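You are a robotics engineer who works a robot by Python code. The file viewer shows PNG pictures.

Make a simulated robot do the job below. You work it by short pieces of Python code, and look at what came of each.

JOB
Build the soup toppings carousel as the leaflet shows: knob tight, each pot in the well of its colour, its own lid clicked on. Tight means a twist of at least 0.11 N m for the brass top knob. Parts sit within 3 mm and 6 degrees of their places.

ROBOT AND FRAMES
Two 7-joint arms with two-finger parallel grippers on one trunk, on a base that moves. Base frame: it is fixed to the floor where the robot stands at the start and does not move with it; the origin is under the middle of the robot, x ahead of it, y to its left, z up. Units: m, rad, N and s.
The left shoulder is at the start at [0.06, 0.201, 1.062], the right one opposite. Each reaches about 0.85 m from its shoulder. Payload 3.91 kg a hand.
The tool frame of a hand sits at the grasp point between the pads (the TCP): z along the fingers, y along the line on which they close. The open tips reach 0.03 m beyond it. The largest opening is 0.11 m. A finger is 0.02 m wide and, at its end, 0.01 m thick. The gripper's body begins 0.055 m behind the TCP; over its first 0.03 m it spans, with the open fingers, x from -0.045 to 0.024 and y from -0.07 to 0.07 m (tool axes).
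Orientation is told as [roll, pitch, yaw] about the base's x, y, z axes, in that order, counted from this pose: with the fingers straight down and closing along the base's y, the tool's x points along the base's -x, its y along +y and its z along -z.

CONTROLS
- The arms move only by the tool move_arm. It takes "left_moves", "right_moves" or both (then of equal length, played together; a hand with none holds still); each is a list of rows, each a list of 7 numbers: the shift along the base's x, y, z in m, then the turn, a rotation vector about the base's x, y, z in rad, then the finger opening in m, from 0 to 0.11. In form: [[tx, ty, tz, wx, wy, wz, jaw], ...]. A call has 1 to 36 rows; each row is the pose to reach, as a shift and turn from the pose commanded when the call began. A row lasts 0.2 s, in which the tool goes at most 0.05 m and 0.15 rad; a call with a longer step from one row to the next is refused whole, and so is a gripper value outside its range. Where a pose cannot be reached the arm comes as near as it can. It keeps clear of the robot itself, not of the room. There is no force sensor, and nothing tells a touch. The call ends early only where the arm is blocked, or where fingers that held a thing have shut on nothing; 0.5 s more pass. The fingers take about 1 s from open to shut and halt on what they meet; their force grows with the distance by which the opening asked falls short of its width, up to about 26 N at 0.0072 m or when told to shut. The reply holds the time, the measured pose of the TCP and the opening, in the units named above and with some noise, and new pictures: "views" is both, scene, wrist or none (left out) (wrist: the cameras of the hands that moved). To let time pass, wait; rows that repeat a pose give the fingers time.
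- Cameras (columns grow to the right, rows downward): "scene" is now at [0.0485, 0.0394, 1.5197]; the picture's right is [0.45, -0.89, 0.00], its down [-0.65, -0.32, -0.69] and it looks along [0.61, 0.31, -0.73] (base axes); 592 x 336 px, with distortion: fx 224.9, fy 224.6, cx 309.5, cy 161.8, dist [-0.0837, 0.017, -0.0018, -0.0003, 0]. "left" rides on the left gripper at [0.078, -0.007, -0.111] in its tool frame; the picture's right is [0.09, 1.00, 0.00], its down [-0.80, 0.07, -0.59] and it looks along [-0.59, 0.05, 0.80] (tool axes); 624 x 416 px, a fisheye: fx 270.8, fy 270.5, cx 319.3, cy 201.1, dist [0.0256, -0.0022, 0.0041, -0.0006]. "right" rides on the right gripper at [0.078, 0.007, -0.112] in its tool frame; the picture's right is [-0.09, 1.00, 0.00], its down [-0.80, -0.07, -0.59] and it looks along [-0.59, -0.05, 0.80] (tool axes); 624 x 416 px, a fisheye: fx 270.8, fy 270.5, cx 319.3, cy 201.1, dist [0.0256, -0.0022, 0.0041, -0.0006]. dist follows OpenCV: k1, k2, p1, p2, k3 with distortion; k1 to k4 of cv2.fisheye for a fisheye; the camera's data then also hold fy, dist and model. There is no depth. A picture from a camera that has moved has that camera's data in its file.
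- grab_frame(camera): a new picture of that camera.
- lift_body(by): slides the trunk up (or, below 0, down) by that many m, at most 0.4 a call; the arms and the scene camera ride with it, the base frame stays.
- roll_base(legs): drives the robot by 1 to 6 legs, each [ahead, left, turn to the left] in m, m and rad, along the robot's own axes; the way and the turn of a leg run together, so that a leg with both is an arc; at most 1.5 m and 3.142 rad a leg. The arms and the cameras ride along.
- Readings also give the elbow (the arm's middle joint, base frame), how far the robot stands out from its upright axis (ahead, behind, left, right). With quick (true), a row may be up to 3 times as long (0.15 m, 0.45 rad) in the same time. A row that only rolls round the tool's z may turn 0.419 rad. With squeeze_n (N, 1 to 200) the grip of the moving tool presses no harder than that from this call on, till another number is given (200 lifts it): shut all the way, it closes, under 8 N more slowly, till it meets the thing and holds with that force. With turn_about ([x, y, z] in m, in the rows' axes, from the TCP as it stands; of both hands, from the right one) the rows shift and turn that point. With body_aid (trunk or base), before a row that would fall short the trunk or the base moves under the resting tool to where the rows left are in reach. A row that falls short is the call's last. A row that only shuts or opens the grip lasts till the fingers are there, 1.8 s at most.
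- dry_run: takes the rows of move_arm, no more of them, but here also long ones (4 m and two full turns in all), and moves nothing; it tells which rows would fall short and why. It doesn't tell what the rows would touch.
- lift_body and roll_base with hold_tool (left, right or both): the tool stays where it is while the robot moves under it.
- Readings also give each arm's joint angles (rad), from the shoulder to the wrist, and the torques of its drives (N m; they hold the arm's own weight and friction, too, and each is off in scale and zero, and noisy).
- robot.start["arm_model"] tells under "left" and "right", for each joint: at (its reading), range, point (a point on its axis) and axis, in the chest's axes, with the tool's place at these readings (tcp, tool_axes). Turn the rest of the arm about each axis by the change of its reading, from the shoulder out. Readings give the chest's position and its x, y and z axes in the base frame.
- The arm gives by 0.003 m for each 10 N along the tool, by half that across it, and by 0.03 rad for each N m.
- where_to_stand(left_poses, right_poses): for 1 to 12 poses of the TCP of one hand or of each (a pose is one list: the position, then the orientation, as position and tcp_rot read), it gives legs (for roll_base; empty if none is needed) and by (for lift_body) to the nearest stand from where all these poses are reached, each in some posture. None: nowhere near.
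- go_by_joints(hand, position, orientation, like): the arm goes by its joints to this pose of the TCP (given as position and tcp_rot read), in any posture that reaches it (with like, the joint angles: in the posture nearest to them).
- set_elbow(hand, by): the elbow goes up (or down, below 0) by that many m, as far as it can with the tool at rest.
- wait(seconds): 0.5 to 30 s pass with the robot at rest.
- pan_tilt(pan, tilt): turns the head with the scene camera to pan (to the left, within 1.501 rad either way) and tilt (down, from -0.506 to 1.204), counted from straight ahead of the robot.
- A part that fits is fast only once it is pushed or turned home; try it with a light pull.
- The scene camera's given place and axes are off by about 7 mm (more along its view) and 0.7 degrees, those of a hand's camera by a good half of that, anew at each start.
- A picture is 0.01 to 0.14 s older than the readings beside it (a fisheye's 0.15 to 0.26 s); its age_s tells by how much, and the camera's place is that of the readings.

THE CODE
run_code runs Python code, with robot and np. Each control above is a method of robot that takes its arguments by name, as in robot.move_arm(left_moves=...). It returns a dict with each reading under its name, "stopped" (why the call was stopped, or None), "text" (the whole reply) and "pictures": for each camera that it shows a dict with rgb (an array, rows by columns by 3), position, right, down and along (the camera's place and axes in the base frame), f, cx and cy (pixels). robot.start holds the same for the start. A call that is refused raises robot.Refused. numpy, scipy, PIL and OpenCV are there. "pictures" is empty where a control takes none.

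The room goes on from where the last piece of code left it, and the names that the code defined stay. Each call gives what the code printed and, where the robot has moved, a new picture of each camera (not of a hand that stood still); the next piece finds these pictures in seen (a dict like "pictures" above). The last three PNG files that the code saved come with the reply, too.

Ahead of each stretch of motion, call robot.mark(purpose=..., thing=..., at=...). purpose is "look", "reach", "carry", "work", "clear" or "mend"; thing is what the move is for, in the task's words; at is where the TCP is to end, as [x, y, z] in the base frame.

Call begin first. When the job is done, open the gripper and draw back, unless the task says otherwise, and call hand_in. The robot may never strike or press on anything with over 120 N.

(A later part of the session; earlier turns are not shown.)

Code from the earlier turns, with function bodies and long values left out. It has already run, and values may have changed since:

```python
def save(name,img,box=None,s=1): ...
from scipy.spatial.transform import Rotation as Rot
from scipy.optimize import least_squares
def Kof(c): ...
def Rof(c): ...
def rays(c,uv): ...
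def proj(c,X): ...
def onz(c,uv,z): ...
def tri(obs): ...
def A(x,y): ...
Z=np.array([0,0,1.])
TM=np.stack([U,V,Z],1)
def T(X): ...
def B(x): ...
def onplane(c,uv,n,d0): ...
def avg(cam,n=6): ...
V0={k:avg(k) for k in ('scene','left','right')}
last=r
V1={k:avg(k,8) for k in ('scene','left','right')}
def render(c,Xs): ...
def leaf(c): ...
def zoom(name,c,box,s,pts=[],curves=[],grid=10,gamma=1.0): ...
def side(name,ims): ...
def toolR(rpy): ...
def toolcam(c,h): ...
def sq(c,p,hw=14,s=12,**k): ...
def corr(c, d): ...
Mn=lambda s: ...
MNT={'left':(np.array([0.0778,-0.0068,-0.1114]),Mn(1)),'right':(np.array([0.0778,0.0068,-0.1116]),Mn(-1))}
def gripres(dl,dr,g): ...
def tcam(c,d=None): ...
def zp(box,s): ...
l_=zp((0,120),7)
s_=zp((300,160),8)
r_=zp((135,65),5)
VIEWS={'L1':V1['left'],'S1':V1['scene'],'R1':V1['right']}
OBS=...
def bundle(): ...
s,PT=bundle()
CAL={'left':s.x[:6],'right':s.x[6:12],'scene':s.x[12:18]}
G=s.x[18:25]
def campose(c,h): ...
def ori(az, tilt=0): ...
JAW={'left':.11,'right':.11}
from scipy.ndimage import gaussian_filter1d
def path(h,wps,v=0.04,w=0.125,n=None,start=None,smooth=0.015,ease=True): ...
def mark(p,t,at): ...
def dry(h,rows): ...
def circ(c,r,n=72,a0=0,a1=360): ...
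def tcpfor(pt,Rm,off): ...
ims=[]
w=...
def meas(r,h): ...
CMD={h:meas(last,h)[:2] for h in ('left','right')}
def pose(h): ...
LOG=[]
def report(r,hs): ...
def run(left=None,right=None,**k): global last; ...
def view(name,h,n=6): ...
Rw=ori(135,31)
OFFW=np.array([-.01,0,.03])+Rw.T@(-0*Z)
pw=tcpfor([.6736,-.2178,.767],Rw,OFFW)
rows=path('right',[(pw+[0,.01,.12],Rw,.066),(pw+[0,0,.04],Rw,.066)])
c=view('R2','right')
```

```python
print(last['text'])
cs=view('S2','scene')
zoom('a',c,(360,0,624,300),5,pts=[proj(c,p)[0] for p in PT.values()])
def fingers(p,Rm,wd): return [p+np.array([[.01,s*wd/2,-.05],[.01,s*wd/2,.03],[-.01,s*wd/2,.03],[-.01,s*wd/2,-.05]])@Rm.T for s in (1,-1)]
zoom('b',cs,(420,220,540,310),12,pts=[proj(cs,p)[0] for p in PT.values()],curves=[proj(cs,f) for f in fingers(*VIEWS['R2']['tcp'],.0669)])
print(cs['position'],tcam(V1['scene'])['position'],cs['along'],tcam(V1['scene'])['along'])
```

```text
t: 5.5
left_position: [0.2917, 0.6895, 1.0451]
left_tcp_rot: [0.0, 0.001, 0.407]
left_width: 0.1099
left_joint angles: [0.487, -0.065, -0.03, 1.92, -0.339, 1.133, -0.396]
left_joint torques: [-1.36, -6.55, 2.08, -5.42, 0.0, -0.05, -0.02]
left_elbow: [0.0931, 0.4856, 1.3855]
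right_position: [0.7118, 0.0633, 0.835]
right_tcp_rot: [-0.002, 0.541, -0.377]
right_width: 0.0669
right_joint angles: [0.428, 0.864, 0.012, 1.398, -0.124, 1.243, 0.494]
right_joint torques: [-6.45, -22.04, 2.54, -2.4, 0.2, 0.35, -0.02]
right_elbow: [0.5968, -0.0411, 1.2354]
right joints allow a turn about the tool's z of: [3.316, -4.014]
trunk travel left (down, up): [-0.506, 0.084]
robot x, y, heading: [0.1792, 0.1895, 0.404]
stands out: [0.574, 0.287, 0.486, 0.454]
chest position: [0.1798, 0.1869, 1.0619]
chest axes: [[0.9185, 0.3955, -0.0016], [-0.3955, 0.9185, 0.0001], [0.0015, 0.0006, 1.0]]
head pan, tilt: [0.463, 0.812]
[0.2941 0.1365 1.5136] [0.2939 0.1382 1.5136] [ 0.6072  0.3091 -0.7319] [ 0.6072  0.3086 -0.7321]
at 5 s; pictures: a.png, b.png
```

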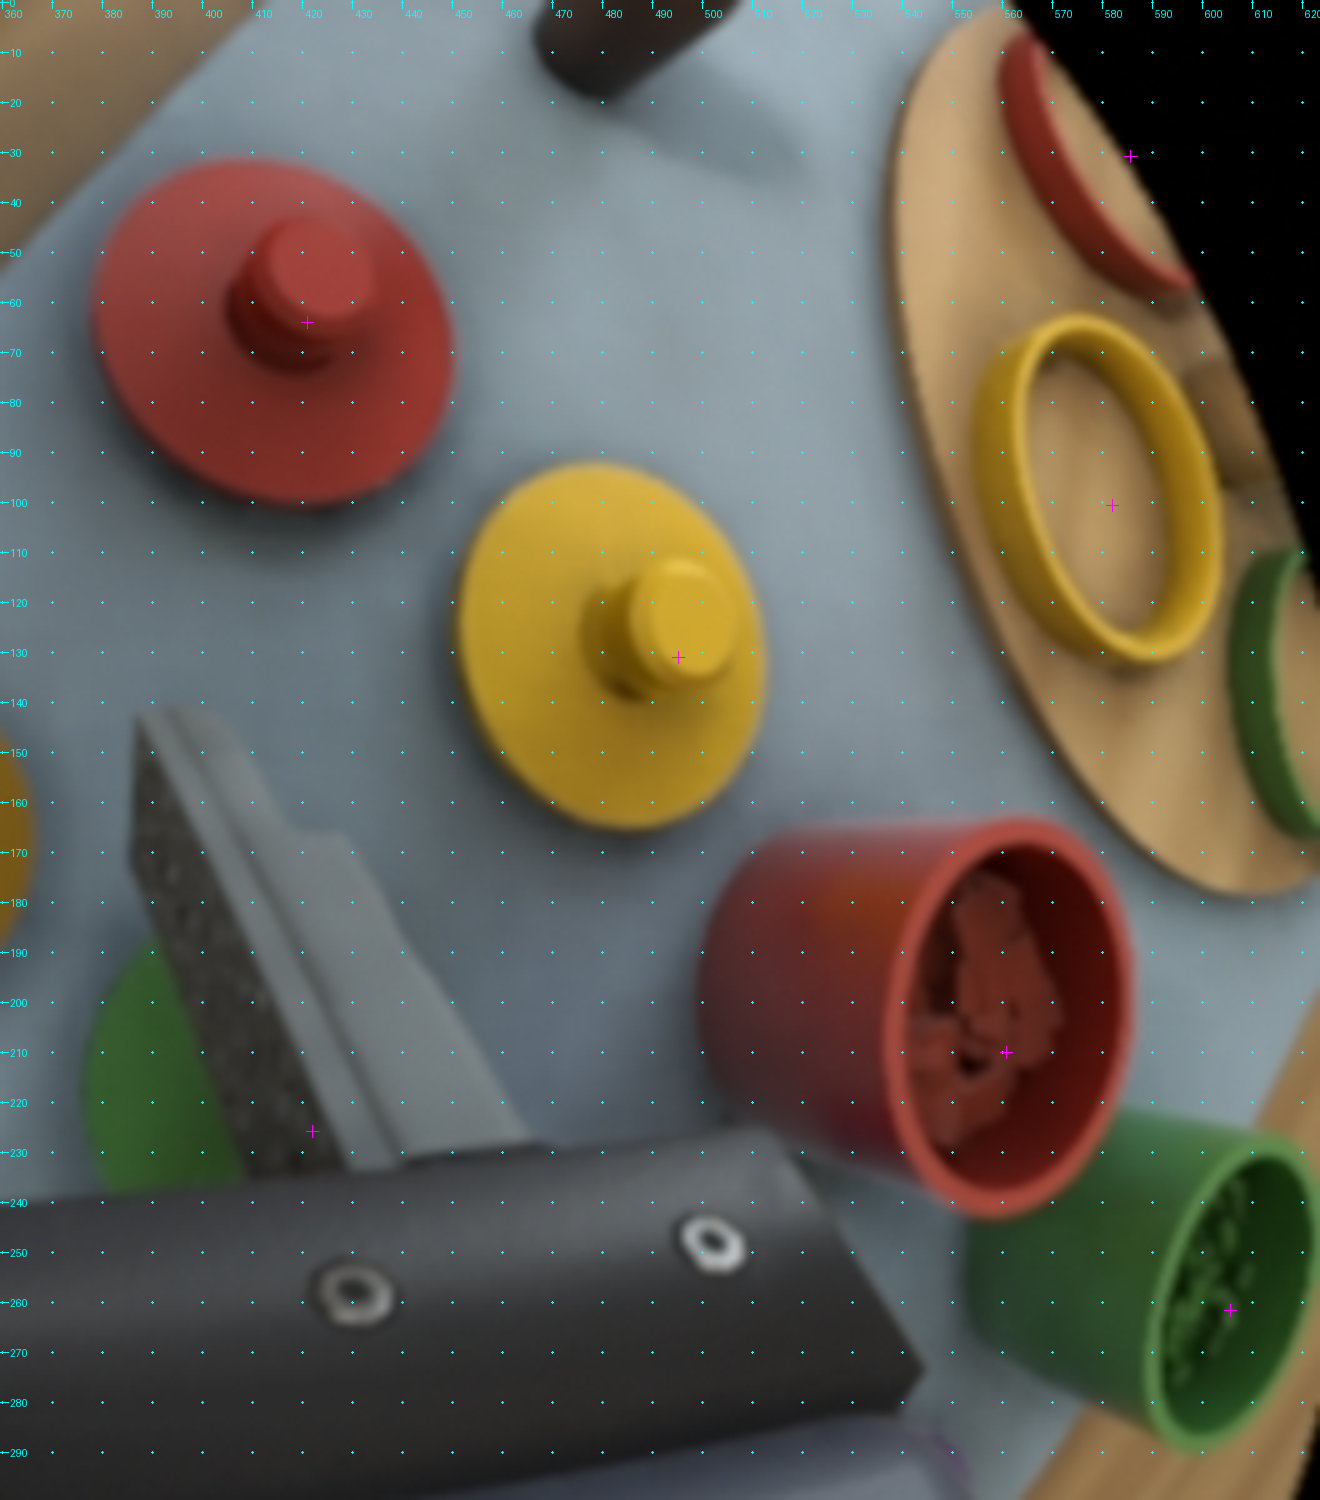

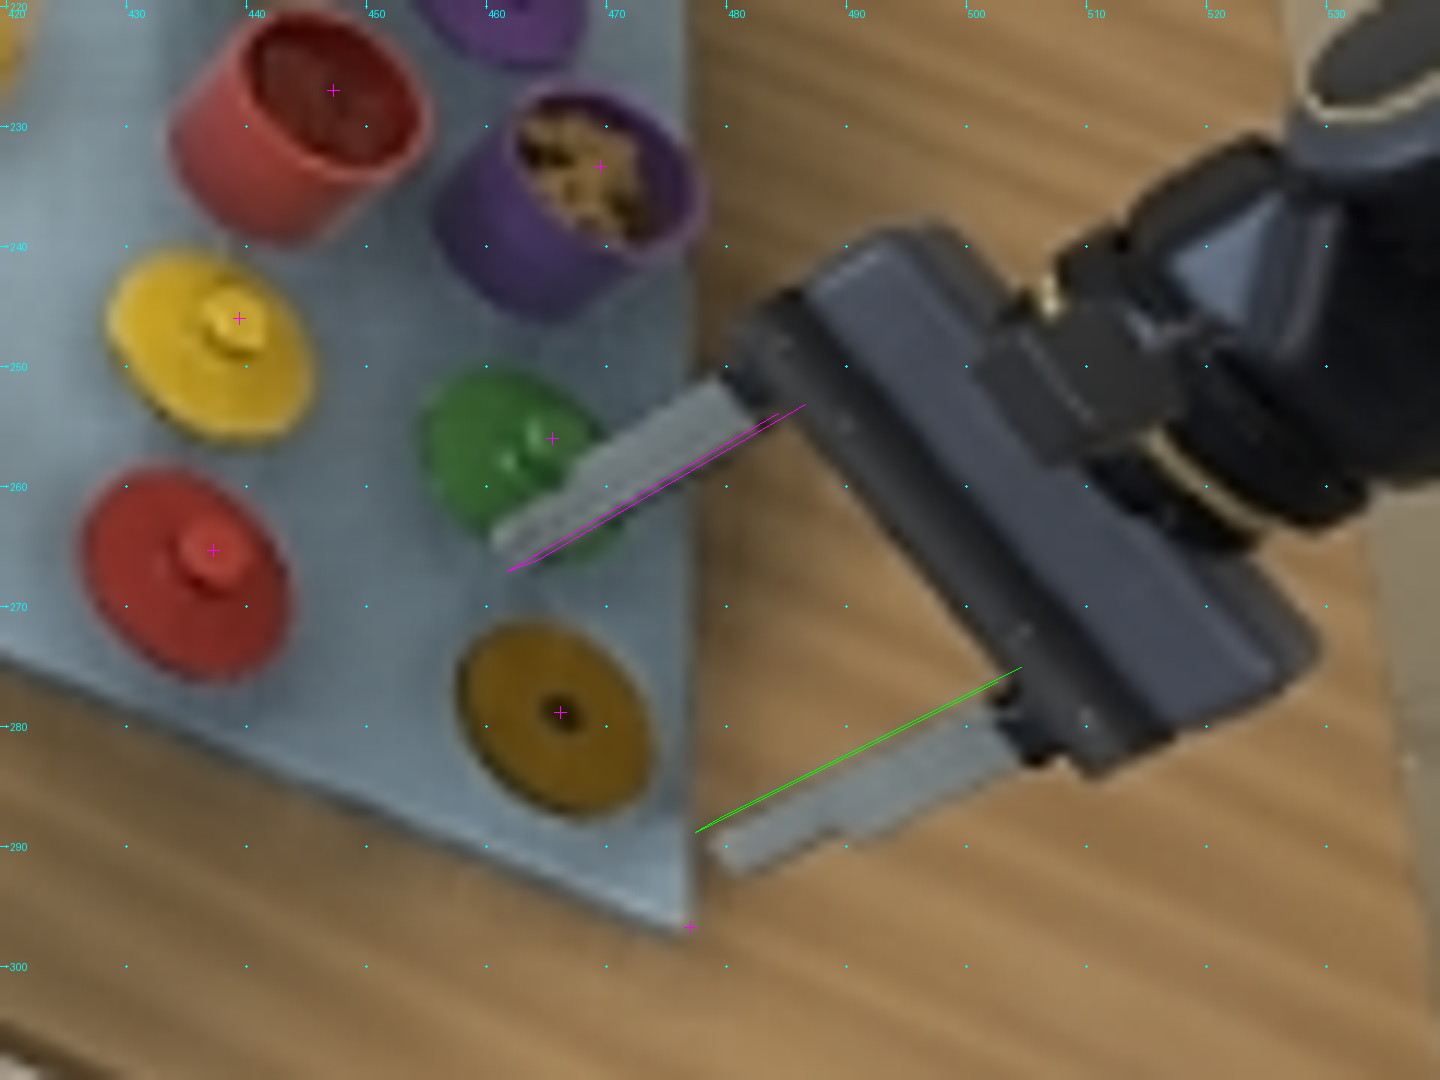

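```python
from scipy.ndimage import map_coordinates, gaussian_filter
def edgepts(c,ctr,r,rng,a0=0,a1=360,n=90,pol=0,img=None):
    im=(c['rgb'] if img is None else img).astype(float)
    if im.ndim==2: im=im[...,None]
    C=proj(c,circ(ctr,r,n,a0,a1)); C2=proj(c,circ(ctr,r,n,a0+.1,a1+.1)); Co=proj(c,circ(ctr,r*1.01,n,a0,a1))
    t=C2-C; nn=np.c_[t[:,1],-t[:,0]]; nn/=np.linalg.norm(nn,axis=1)[:,None]; nn*=np.sign(((Co-C)*nn).sum(1))[:,None]
    s=np.arange(-rng-1,rng+1.01,.1); Pp=C[:,None]+s[None,:,None]*nn[:,None]
    pr=np.stack([map_coordinates(im[...,k],[Pp[...,1],Pp[...,0]],order=3,mode='nearest') for k in range(im.shape[2])],-1)
    g=gaussian_filter1d(pr,5,axis=1,order=1)
    m=(np.linalg.norm(g,axis=2) if pol==0 else pol*g.sum(2))[:,10:-10]; i=m.argmax(1); mx=m.max(1)
    ok=(i>0)&(i<m.shape[1]-1)&(mx>.25*np.median(mx))
    return (C+s[10:-10][i][:,None]*nn)[ok]
def fitc(c,ctr,r,rngs=(4,2,1.5),fixr=False,arcs=((0,360),),**k):
    ctr=np.array(ctr,float)
    for rng in rngs:
        E=np.concatenate([edgepts(c,ctr,r,rng,a0,a1,n=max(6,int((a1-a0)/4)),**k) for a0,a1 in arcs]); X=onz(c,E,ctr[2])[:,:2]
        px=np.linalg.norm(ctr-c['position'])/c['f']
        s=least_squares(lambda x:(np.linalg.norm(X-x[:2],axis=1)-(r if fixr else x[2]))/px,[*ctr[:2],r],loss='cauchy',f_scale=.4,x_scale=.001)
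        ctr[:2]=s.x[:2]; r=r if fixr else s.x[2]
    return ctr,r,np.median(abs(s.fun)),E
def show(c,res,s=None,**k):
    ctr,r,e,E=res; C=proj(c,circ(ctr,r)); hw=int(np.ptp(C,axis=0).max()/2+8)
    return zoom(None,c,(int(C[:,0].mean())-hw,int(C[:,1].mean())-hw,int(C[:,0].mean())+hw,int(C[:,1].mean())+hw),s or max(2,190//hw),curves=[C],grid=0,**k)
ims=[]
for n,uv,rad,arcs in [('washer',(330.6,167.5),.0245,((0,360),)),('rpot',(562.5,203),.0225,((0,360),)),('gpot',(606.5,258),.0225,((0,360),))]:
    res=fitc(c,onz(c,uv,PT[n][2]),rad,rngs=(2,1.5,1.5),arcs=arcs); print(n,res[:3],proj(c,res[0])); ims.append(show(c,res)); OBS[n]['R2']=tuple(proj(c,res[0])[0])
OBS['rlid']['R2']=(423.8,53.3);OBS['ylid']['R2']=(497,123.5);OBS['wy']['R2']=(584.3,97)
side('a',ims)
def bundle(sp=.001,sr=.0015):
    names=[n for n in OBS if len(OBS[n])>1]; X0=[tri([(tcam(VIEWS[v]),uv) for v,uv in OBS[n].items()])[0] for n in names]
    vs=sorted({v for n in names for v in OBS[n]}); nv=len(vs)
    idx={v:[i for i,n in enumerate(names) if v in OBS[n]] for v in vs}; uvs={v:np.array([OBS[names[i]][v] for i in idx[v]]) for v in vs}
    def f(x):
        d={'left':x[:6],'right':x[6:12],'scene':x[12:18]}; E=x[25:25+6*nv].reshape(-1,6); X=x[25+6*nv:].reshape(-1,3)
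        res=[gripres(x[:6],x[6:12],x[18:25]),x[12:15]/.008,x[15:18]/.012,(E[:,:3]/sp).ravel(),(E[:,3:]/sr).ravel()]
        for v,e in zip(vs,E): res.append((proj(tcam(VIEWS[v],d[VIEWS[v]['cam']]+e),X[idx[v]])-uvs[v]).ravel()/.4)
        D=dict(zip(names,X))
        res.append(np.array([D['mat_nl'][2]-D['mat_nr'][2],D['mat_nl'][2]-D['mat_fl'][2],*(D['rod0']-D['rod1'])[:2],D['ypot'][2]-D['gpot'][2],D['rpot'][2]-D['gpot'][2],D['ppot'][2]-D['gpot'][2],D['rlid'][2]-D['ylid'][2],D['glid'][2]-D['ylid'][2],D['plid'][2]-D['ylid'][2]])/.0003)
        return np.concatenate(res)
    s=least_squares(f,np.r_[CAL['left'],CAL['right'],CAL['scene'],G,np.zeros(6*nv),np.ravel(X0)],x_scale=.001,loss='soft_l1',f_scale=2)
    E=dict(zip(vs,s.x[25:25+6*nv].reshape(-1,6)))
    print('cost',s.cost,'\n',s.x[:18].reshape(3,6),s.x[18:25])
    for v in vs: print(v,(T(Rof(VIEWS[v])@E[v][:3])*1e3).round(1),(T(Rof(VIEWS[v])@E[v][3:])*1e3).round(1))
    return s,dict(zip(names,s.x[25+6*nv:].reshape(-1,3))),E
for a in ((.0007,.001),(.002,.004)):
    s,PT2,E=bundle(*a)
    for k in ('mat_nl','washer','rod0','rod1','hub','sleeve','rlid','rpot'):print(k,PT2[k])
```

```text
washer (array([ 0.6709, -0.2149,  0.7754]), np.float64(0.02436066387125648), np.float64(0.09571012680263878)) [[330.5492 167.5448]]
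rpot (array([ 0.8068, -0.1244,  0.8157]), np.float64(0.023989675531912075), np.float64(0.09957871388473478)) [[563.7619 203.3775]]
gpot (array([ 0.8914, -0.1132,  0.8157]), np.float64(0.023908370830057053), np.float64(0.09925906337440339)) [[607.7698 259.1992]]
cost 23.93815857242597 
 [[-0.0002 -0.0014 -0.0007  0.0013 -0.0008 -0.0032]
 [-0.0033  0.0006  0.01   -0.0044 -0.0022  0.0006]
 [ 0.0043  0.0006  0.0095 -0.0075 -0.0062  0.0007]] [ 0.0098  0.0292  0.0238 -0.0646  0.0246  0.0448  0.0552]
L1 [ 0.2 -0.2  0.3] [-0.4 -0.2 -0. ]
R1 [-0.6  0.2  0. ] [ 0.3  0.3 -0.3]
R2 [ 0.3 -0.1 -0.3] [-0.2 -0.1  0.2]
S1 [ 0.1 -0.  -0. ] [0.  0.1 0. ]
mat_nl [0.6272 0.3275 0.7688]
washer [ 0.6715 -0.2152  0.7794]
rod0 [0.7323 0.2284 0.7945]
rod1 [0.7324 0.2285 0.9081]
hub [0.8192 0.0395 0.8089]
sleeve [ 0.6759 -0.0272  0.8316]
rlid [ 0.6685 -0.1174  0.7972]
rpot [ 0.8045 -0.1267  0.8192]
cost 21.619555056230148 
 [[-0.0003 -0.0016 -0.0003  0.0016  0.     -0.003 ]
 [-0.0033  0.0003  0.0104 -0.0051 -0.0021  0.0004]
 [ 0.0041  0.0006  0.0084 -0.0065 -0.0061  0.0016]] [ 0.0098  0.0294  0.0237 -0.0642  0.0246  0.0448  0.0552]
L1 [ 0.5 -0.1  0.6] [-0.  -0.2 -1. ]
R1 [-1.4  0.5  0.4] [ 1.2 -0.  -1.3]
R2 [ 0.5 -0.3 -0.6] [-1.5 -0.6  2.3]
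S1 [ 0.4 -0.1 -0.4] [0.2 0.9 0.3]
mat_nl [0.627  0.3281 0.7689]
washer [ 0.6717 -0.2157  0.7777]
rod0 [0.7321 0.229  0.7945]
rod1 [0.7321 0.229  0.9079]
hub [0.8191 0.0398 0.8083]
sleeve [ 0.6757 -0.0269  0.8309]
rlid [ 0.6684 -0.1176  0.7959]
rpot [ 0.8045 -0.1267  0.8183]
at 5 s; pictures: a.png
```

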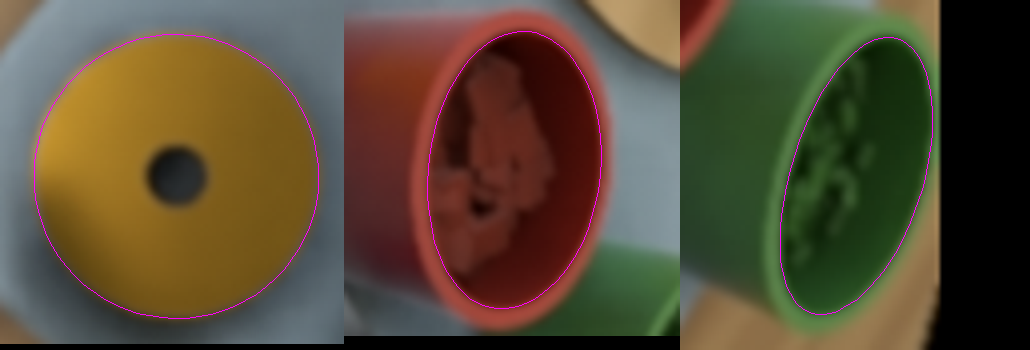

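```python
s,PT,E=bundle(.001,.002)
CAL={'left':s.x[:6],'right':s.x[6:12],'scene':s.x[12:18]};G=s.x[18:25]
def ev(az): return np.array([np.cos(np.radians(az)),np.sin(np.radians(az)),0])
bias=np.array([.0002,-.0026,-.0032])
pw=tcpfor(np.r_[PT['washer'][:2],.7708]-.001*ev(135),Rw,OFFW)-bias
rows=path('right',[(pw,Rw,.064)],n=5)
run(right=rows)
c=view('R3','right')
res=fitc(c,PT['washer'],.024);print(res[:3]); p,Rm=VIEWS['R3']['tcp']; print('corner',p+Rm@OFFW)
zoom('a',c,(230,100,430,260),6,curves=[proj(c,circ(res[0],res[1]))])
```

```text
cost 22.97709879624189 
 [[-0.0003 -0.0015 -0.0005  0.0015 -0.0004 -0.003 ]
 [-0.0033  0.0004  0.0102 -0.0049 -0.0022  0.0004]
 [ 0.0043  0.0007  0.0094 -0.0072 -0.0062  0.001 ]] [ 0.0098  0.0293  0.0238 -0.0644  0.0246  0.0448  0.0552]
L1 [ 0.3 -0.2  0.3] [-0.6 -0.3 -0.3]
R1 [-0.8  0.3  0.1] [ 0.8  0.5 -0.7]
R2 [ 0.4 -0.1 -0.4] [-0.6 -0.3  0.9]
S1 [ 0.1 -0.  -0.1] [0.  0.2 0.1]
t 6.9 stopped None
right cmd [ 0.677  -0.2183  0.8049] meas-cmd mm [-1.4 -1.8 -0. ] cam-read [-2.5  0.6 -0.9] rot err mrad [-2.8  2.2 -0.3] w 0.0638 
  q [0.436, 0.925, 0.005, 1.396, -0.126, 1.183, 0.489] tau [-5.86, -21.18, 2.24, -2.75, 0.22, 0.3, 0.0] 
  elbow [ 0.5415 -0.2781  1.2143] chest [0.2393 0.0999 1.0619]
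(array([ 0.6701, -0.2136,  0.7788]), np.float64(0.023939855950098805), np.float64(0.10871982453250224))
corner [ 0.6707 -0.2153  0.774 ]
at 7 s; pictures: scene, right, a.png
```

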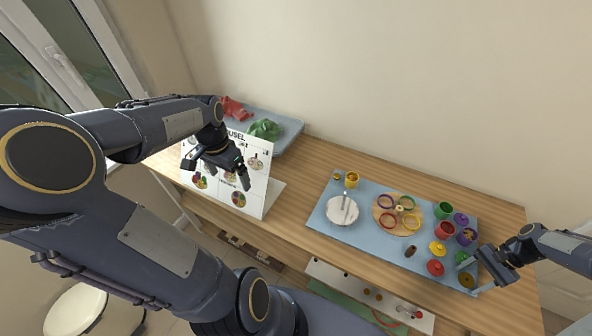

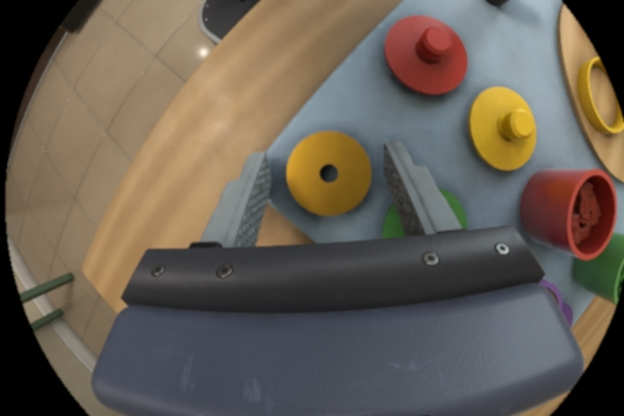

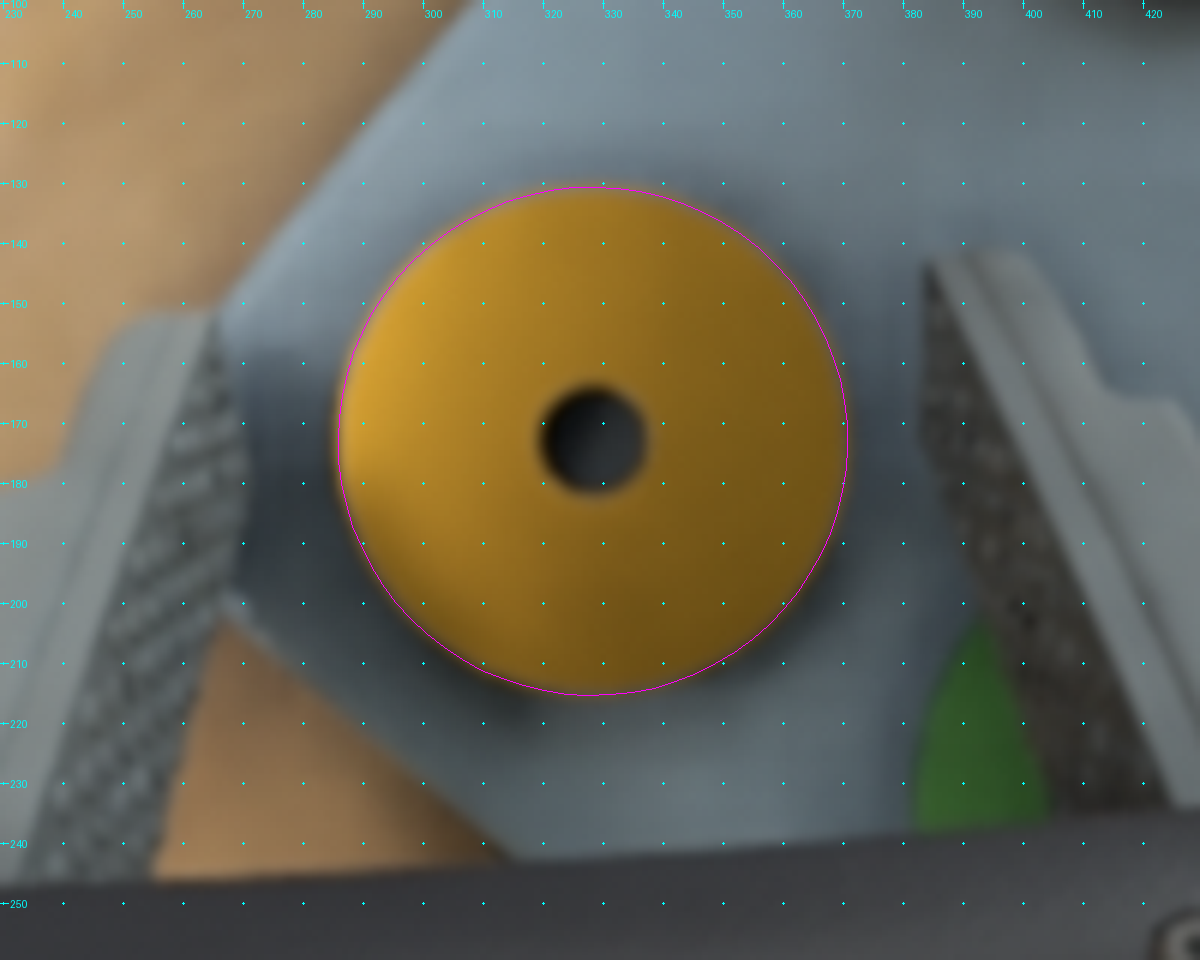

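```python
def rel(d,j,rv=(0,0,0)): return [*map(float,B(d)),*map(float,B(rv)),float(j)]
d=np.array([-.0003,.0008,-.003])
run(right=[rel(d,.058),rel(d,.0)],squeeze_n=20)
c=view('R4','right')
res=fitc(c,PT['washer'],.024);print(res[:3]); p,Rm=VIEWS['R4']['tcp']; print('corner',p+Rm@OFFW)
zoom('a',c,(230,100,430,260),6,curves=[proj(c,circ(res[0],res[1]))])
```

```text
t 8.5 stopped None
right cmd [ 0.6767 -0.2175  0.8019] meas-cmd mm [-0.8 -2.   3.5] cam-read [-1.6  0.5  0.6] rot err mrad [ 3.5  2.8 -2.3] w 0.0442 
  q [0.438, 0.929, 0.007, 1.393, -0.122, 1.189, 0.485] tau [-5.65, -18.23, 1.34, -1.7, 0.02, -0.45, 0.06] 
  elbow [ 0.5427 -0.2771  1.2109] chest [0.239  0.1    1.0619]
(array([ 0.6689, -0.213 ,  0.7788]), np.float64(0.024435970831610657), np.float64(0.13405637253476488))
corner [ 0.6709 -0.2145  0.7746]
at 8 s; pictures: scene, right, a.png
```

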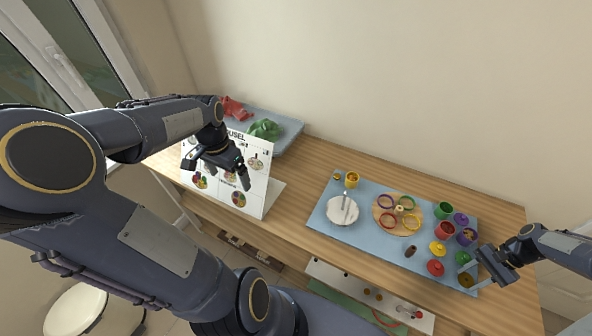

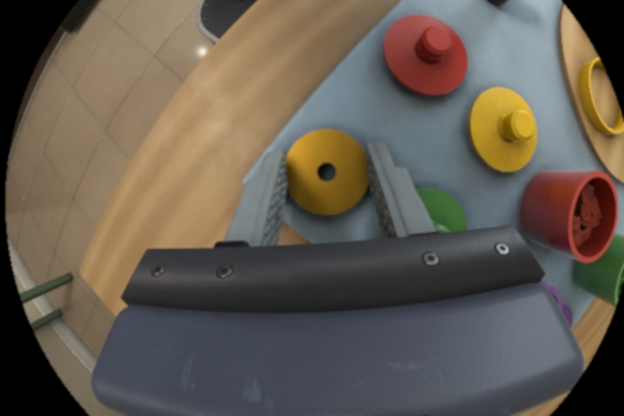

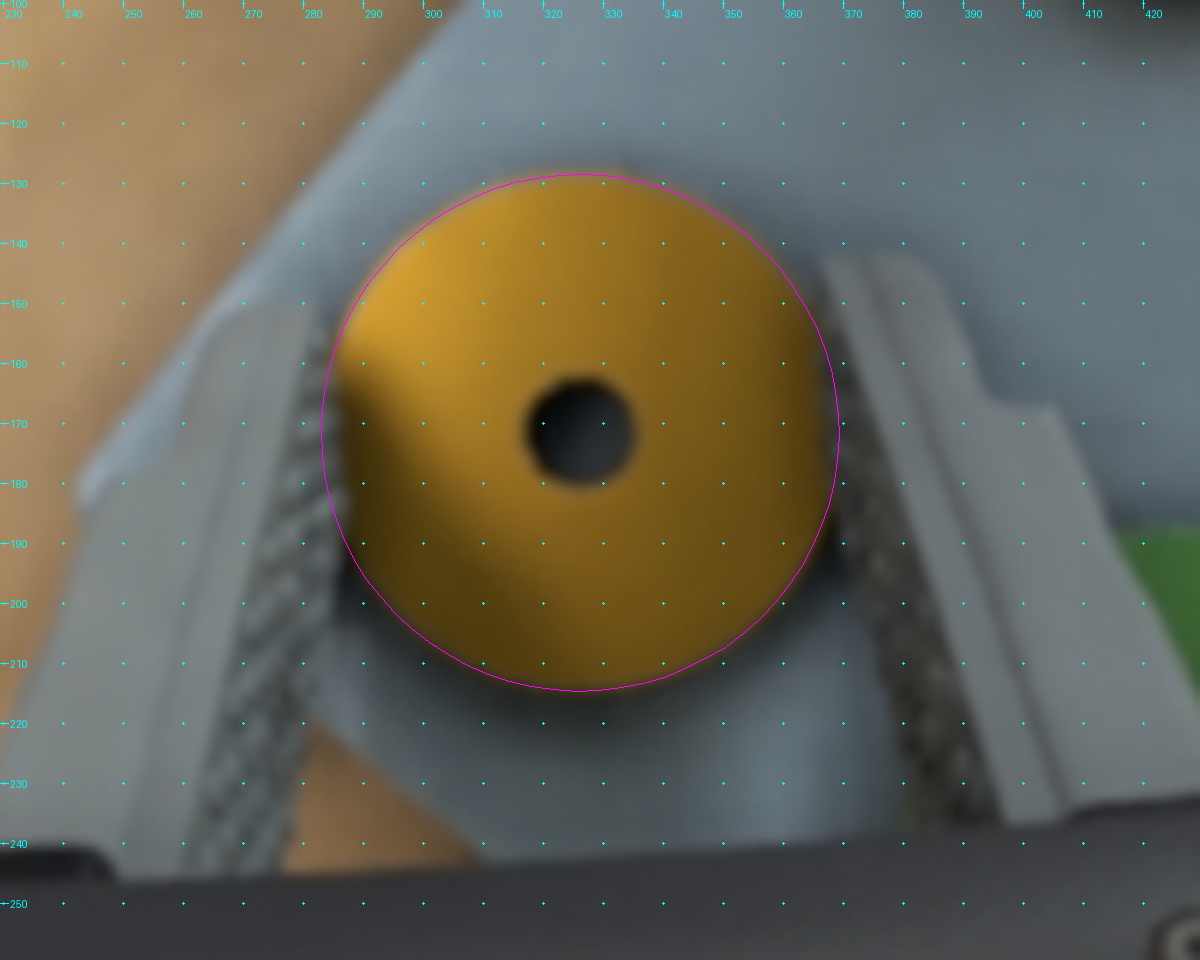

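```python
tcR=corr(toolcam(V0['right'],'right'),CAL['right']); tcL=corr(toolcam(V0['left'],'left'),CAL['left'])
wtool=tcR['position']+.149*rays(tcR,(326.2,171.4))[0]; print(wtool,tcR['position'])
ROD=PT['rod1'].copy()
p0=CMD['right'][0]
pt=tcpfor([ROD[0],ROD[1],.933],Rw,wtool)+[.0007,.002,.002]
rows=path('right',[(p0+[0,0,.09],Rw,0),([.70,-.06,pt[2]+.005],Rw,0),(pt+[0,-.05,.008],Rw,0),(pt,Rw,0)])
dry('right',rows)
mark('carry','brass washer',pt-[0,0,.13])
run(right=rows)
c=view('R5','right');cl=view('L5','left')
zoom('a',c,(230,90,430,250),7,pts=[proj(c,PT[k])[0] for k in ('rod0','rod1')])
zoom('b',cl,(70,170,190,290),9,pts=[proj(cl,PT[k])[0] for k in ('rod0','rod1')],curves=[proj(cl,f) for f in fingers(*VIEWS['R5']['tcp'],.0442)])
```

```text
[-0.0038 -0.0002  0.0247] [ 0.0717  0.0029 -0.1037]
16 every row is in reach
t 12.7 stopped None
right cmd [0.7399 0.2241 0.9582] meas-cmd mm [-1.8 -1.1  1.1] cam-read [1.2 0.1 0.5] rot err mrad [-1.3  1.3 -1.9] w 0.0442 
  q [-0.394, 1.14, 0.168, 0.97, 0.065, 1.346, 1.316] tau [-7.2, -24.82, 3.3, -4.29, 0.58, 0.13, 0.0] 
  elbow [ 0.5796 -0.0354  1.2346] chest [0.2413 0.1015 1.0627]
at 13 s; pictures: scene, right, a.png, b.png
```

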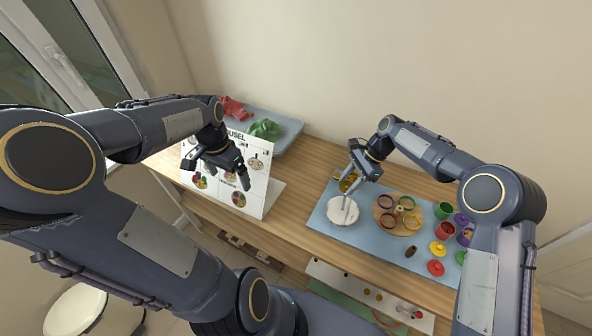

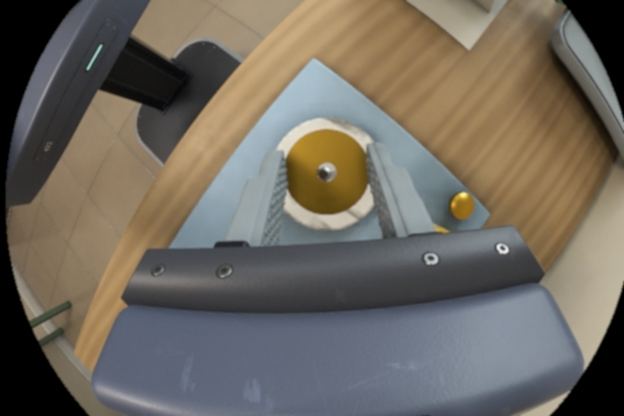

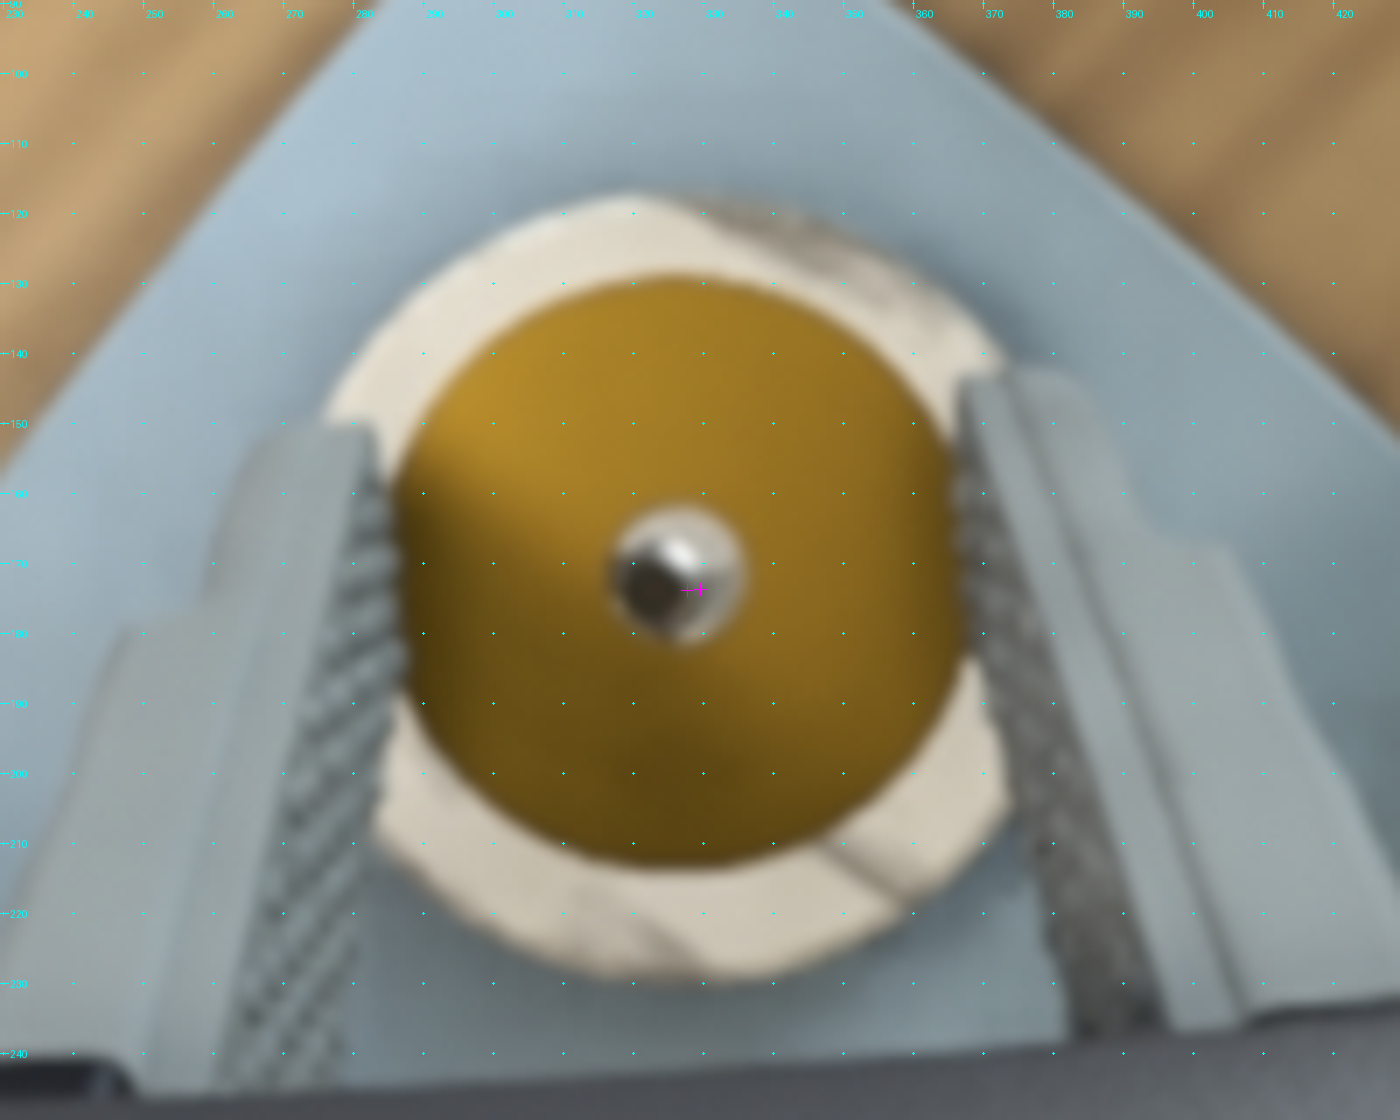

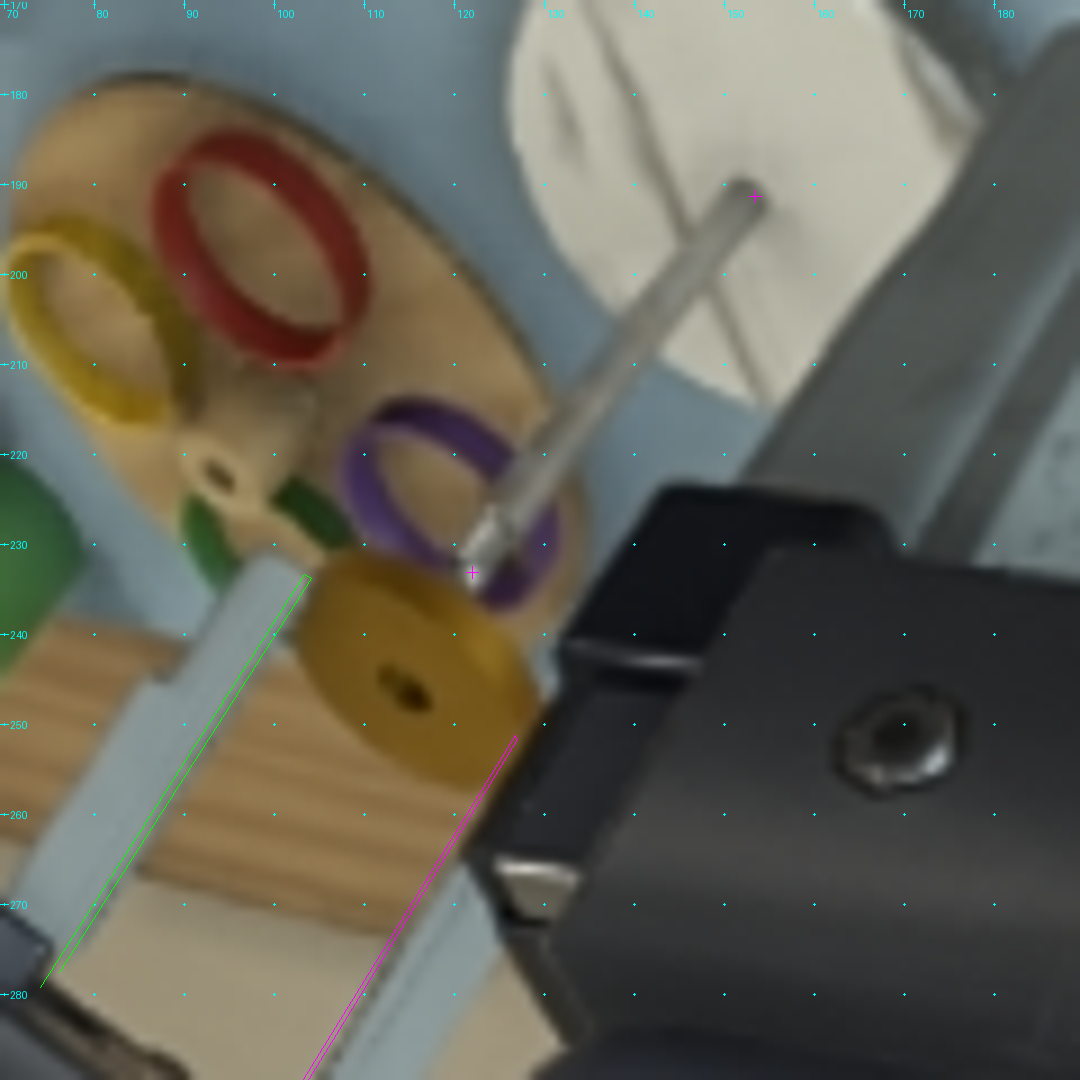

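```python
resb=fitc(c,PT['rod0'],.06,arcs=((100,170),(280,350)));print('base',resb[:3],proj(c,resb[0]))
p,Rm=VIEWS['R5']['tcp']; hole=onz(c,(326.3,171.5),(p+Rm@wtool)[2]-.004); tip=onz(c,(325.3,173),.905); print(hole,tip)
print(tri([(c,(326.3,171.5)),(cl,(114.5,245.8))]))
d=np.r_[(tip-hole)[:2],0]; p0=CMD['right'][0]
run(right=[rel(d+[0,0,-z],0) for z in (.005,.012,.019,.026,.035,.045,.055)])
c=view('R6','right');cl=view('L6','left')
side('a',[zoom(None,c,(270,110,390,230),7),zoom(None,cl,(80,150,190,260),7)])
```

```text
base (array([0.7295, 0.2268, 0.7945]), np.float64(0.061074907499403176), np.float64(0.26345488856199306)) [[326.4574 173.3013]]
[0.7311 0.2294 0.9321] [0.7307 0.228  0.905 ]
(array([0.7319, 0.2301, 0.9353]), [array([ 1.7, -0.1]), array([-0.5, -0.4])])
t 14.6 stopped None
right cmd [0.7394 0.2226 0.9032] meas-cmd mm [-0.9 -2.4  2.1] cam-read [ 0.  -0.1 -0.9] rot err mrad [-0.3  3.4 -2.8] w 0.0442 
  q [-0.363, 1.213, 0.155, 1.007, 0.059, 1.246, 1.265] tau [-7.14, -24.88, 2.8, -4.56, 0.29, -0.04, 0.02] 
  elbow [ 0.5927 -0.0379  1.2086] chest [0.2412 0.1016 1.0627]
at 15 s; pictures: scene, right, a.png
```

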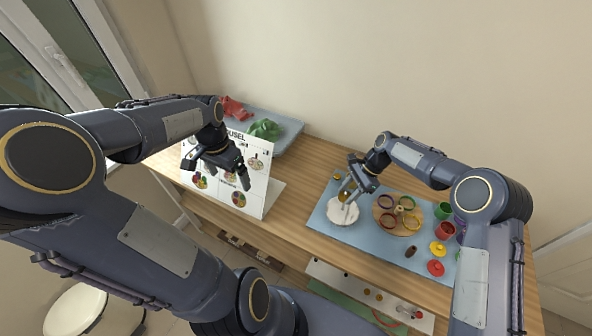

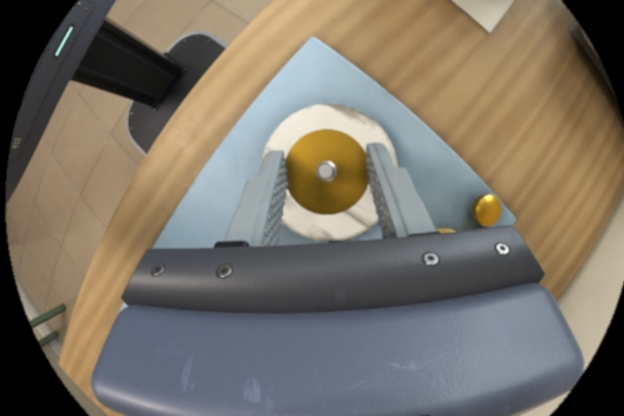

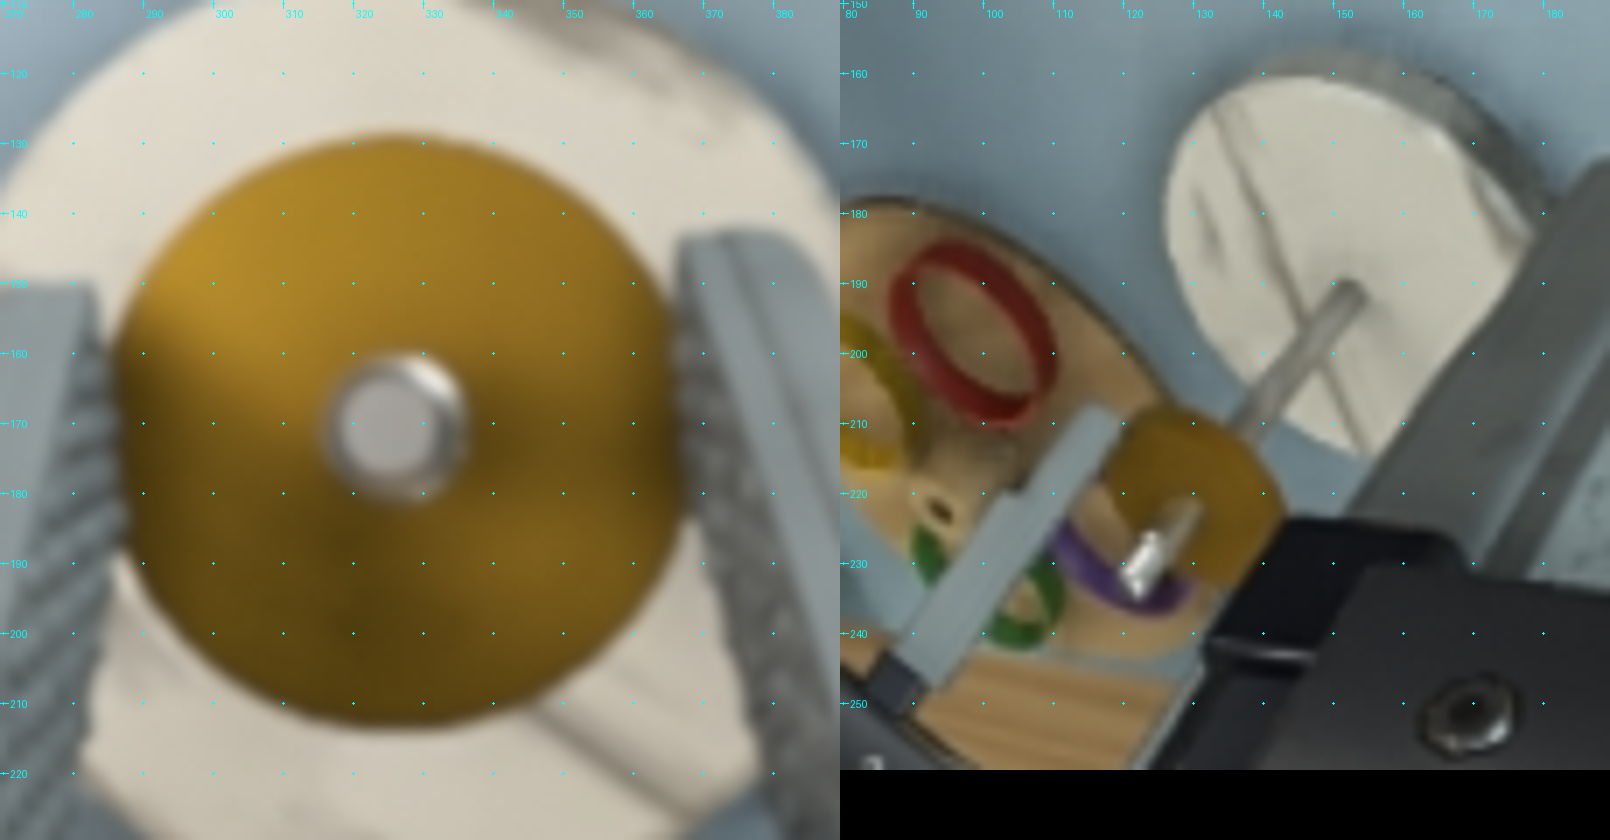

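```python
resb=fitc(c,PT['rod0'],.061,arcs=((100,170),(280,350)));print('base',resb[:3],proj(c,resb[0]))
OBS['rod0']['R5']=(326.46,173.3);OBS['rod0']['R6']=tuple(proj(c,resb[0])[0])
p0=CMD['right'][0]
run(right=path('right',[([p0[0],p0[1],.8295],Rw,0)],n=7))
c=view('R7','right');cl=view('L7','left')
resb=fitc(c,PT['rod0'],.061,arcs=((90,180),));print('base',resb[:3],proj(c,resb[0]))
side('a',[zoom(None,c,(220,70,440,270),4),zoom(None,cl,(110,150,190,250),9)])
```

```text
base (array([0.731 , 0.2271, 0.7945]), np.float64(0.061076245048796766), np.float64(0.1266193874080552)) [[328.3785 171.7281]]
t 16.4 stopped None
right cmd [0.7394 0.2226 0.8295] meas-cmd mm [-1.8 -1.2  0.1] cam-read [-1.2  0.  -1.3] rot err mrad [ 1.5  3.9 -2.6] w 0.0442 
  q [-0.328, 1.344, 0.14, 0.991, 0.054, 1.141, 1.204] tau [-5.98, -24.66, 2.3, -4.22, 0.06, -0.04, -0.04] 
  elbow [ 0.6081 -0.0283  1.1704] chest [0.2411 0.1017 1.0627]
base (array([0.7298, 0.2286, 0.7945]), np.float64(0.05888621510889294), np.float64(0.12838018913250554)) [[326.1406 169.9868]]
at 16 s; pictures: scene, right, a.png
```

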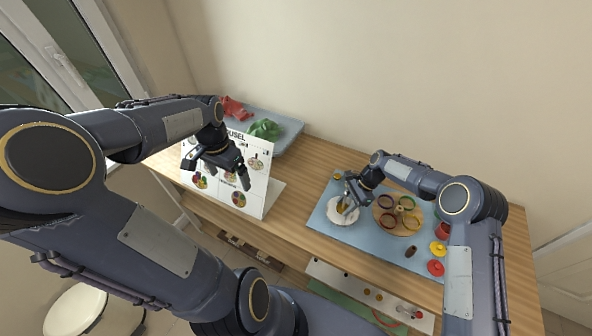

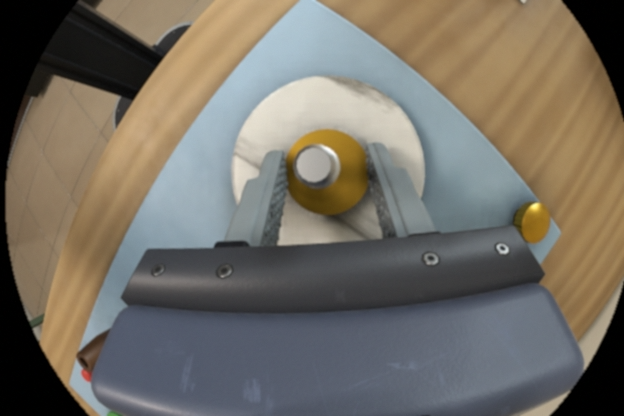

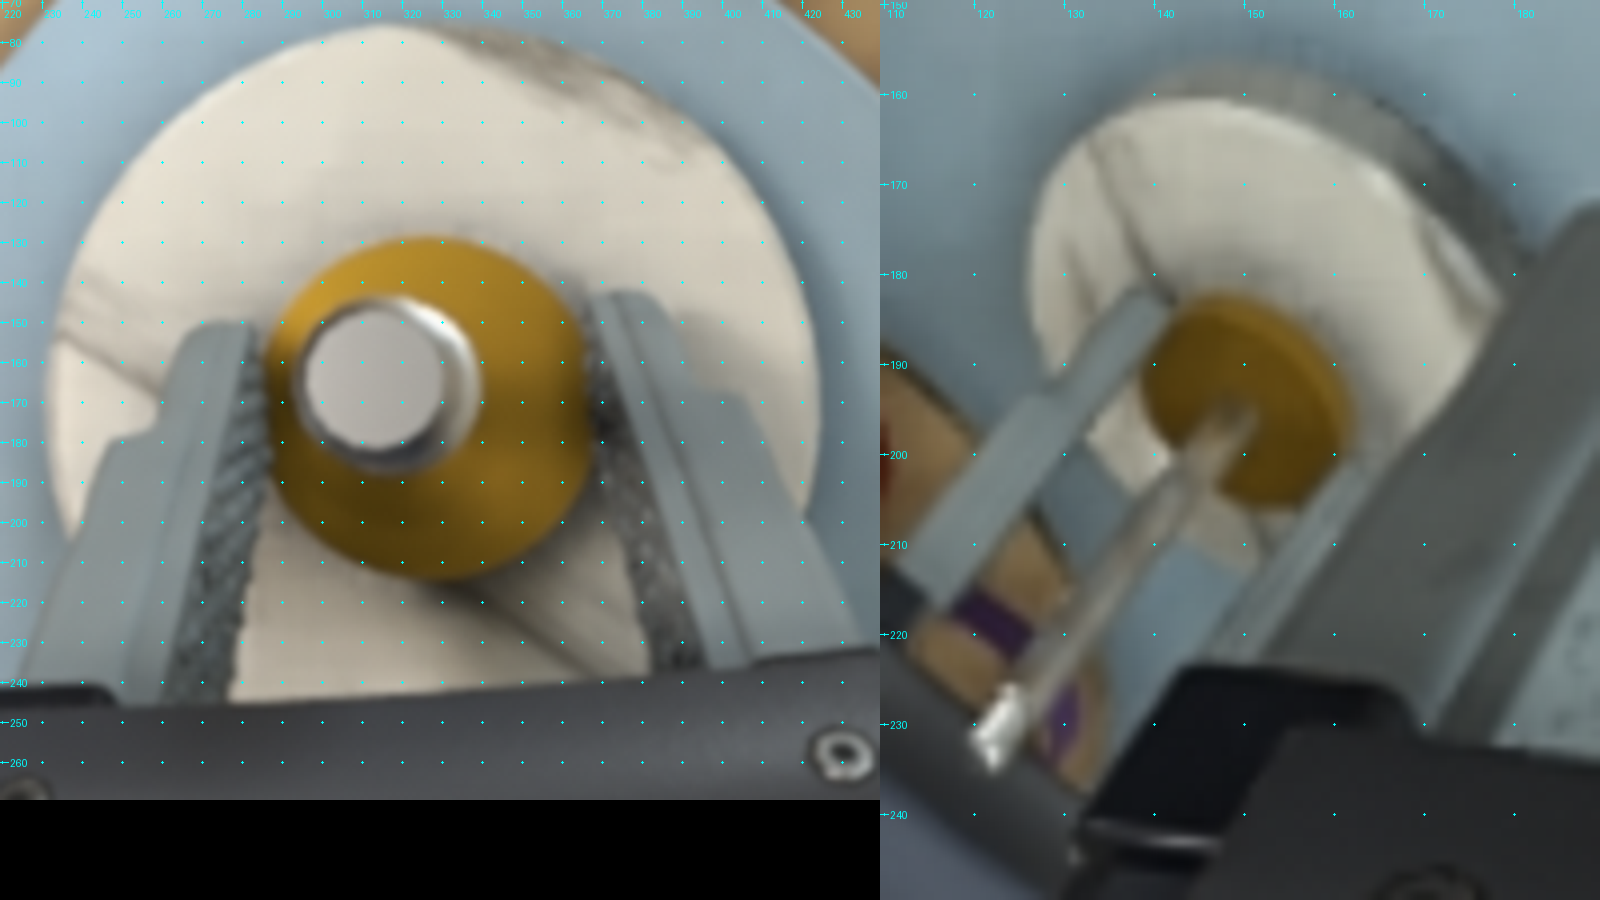

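```python
d=np.array([0,0,-.005])
run(right=[rel(d,0),rel(d,.066)])
print('contact check above')
p0=CMD['right'][0]
Rt_=ori(111,31); HUB=PT['hub'].copy()
ph=tcpfor([HUB[0],HUB[1],.795]-.002*ev(111),Rt_,OFFW)+[.001,.001,0]
mark('reach','tray',ph)
rows=path('right',[(p0-.05*Rw[:,2]+[0,0,.005],Rw,.066),(ph+[-.01,.06,.065],Rt_,.055),(ph+[0,0,.035],Rt_,.05)])
run(right=rows)
c=view('R8','right');cl=view('L8','left')
res=fitc(c,HUB,.014);print(res[:3])
side('a',[zoom(None,c,(220,70,440,270),4,curves=[proj(c,circ(res[0],res[1]))],pts=[proj(c,p)[0] for p in PT.values()]),zoom(None,cl,(110,150,190,250),9)])
```

```text
t 17.3 stopped None
right cmd [0.7394 0.2226 0.8245] meas-cmd mm [-1.4 -2.9  2.5] cam-read [1.1 0.1 0.3] rot err mrad [ 0.6  3.7 -2. ] w 0.0658 
  q [-0.325, 1.349, 0.138, 0.988, 0.052, 1.14, 1.199] tau [-7.7, -23.54, 2.98, -3.42, 0.44, -0.37, 0.06] 
  elbow [ 0.6112 -0.0283  1.1688] chest [0.2409 0.1013 1.0627]
contact check above
t 20.2 stopped None
right cmd [0.8233 0.0323 0.8609] meas-cmd mm [-1.9 -0.7  0.1] cam-read [0.8 1.5 0.3] rot err mrad [ 1.1  1.2 -4.2] w 0.051 
  q [-0.003, 1.129, 0.079, 1.056, 0.106, 1.138, 1.227] tau [-7.88, -24.08, 3.21, -3.82, 0.45, 0.16, 0.01] 
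  elbow [ 0.6035 -0.1501  1.2   ] chest [0.2413 0.101  1.0632]
(array([0.8182, 0.0411, 0.8087]), np.float64(0.014079821097474255), np.float64(0.09584007005503514))
at 20 s; pictures: scene, right, a.png
```

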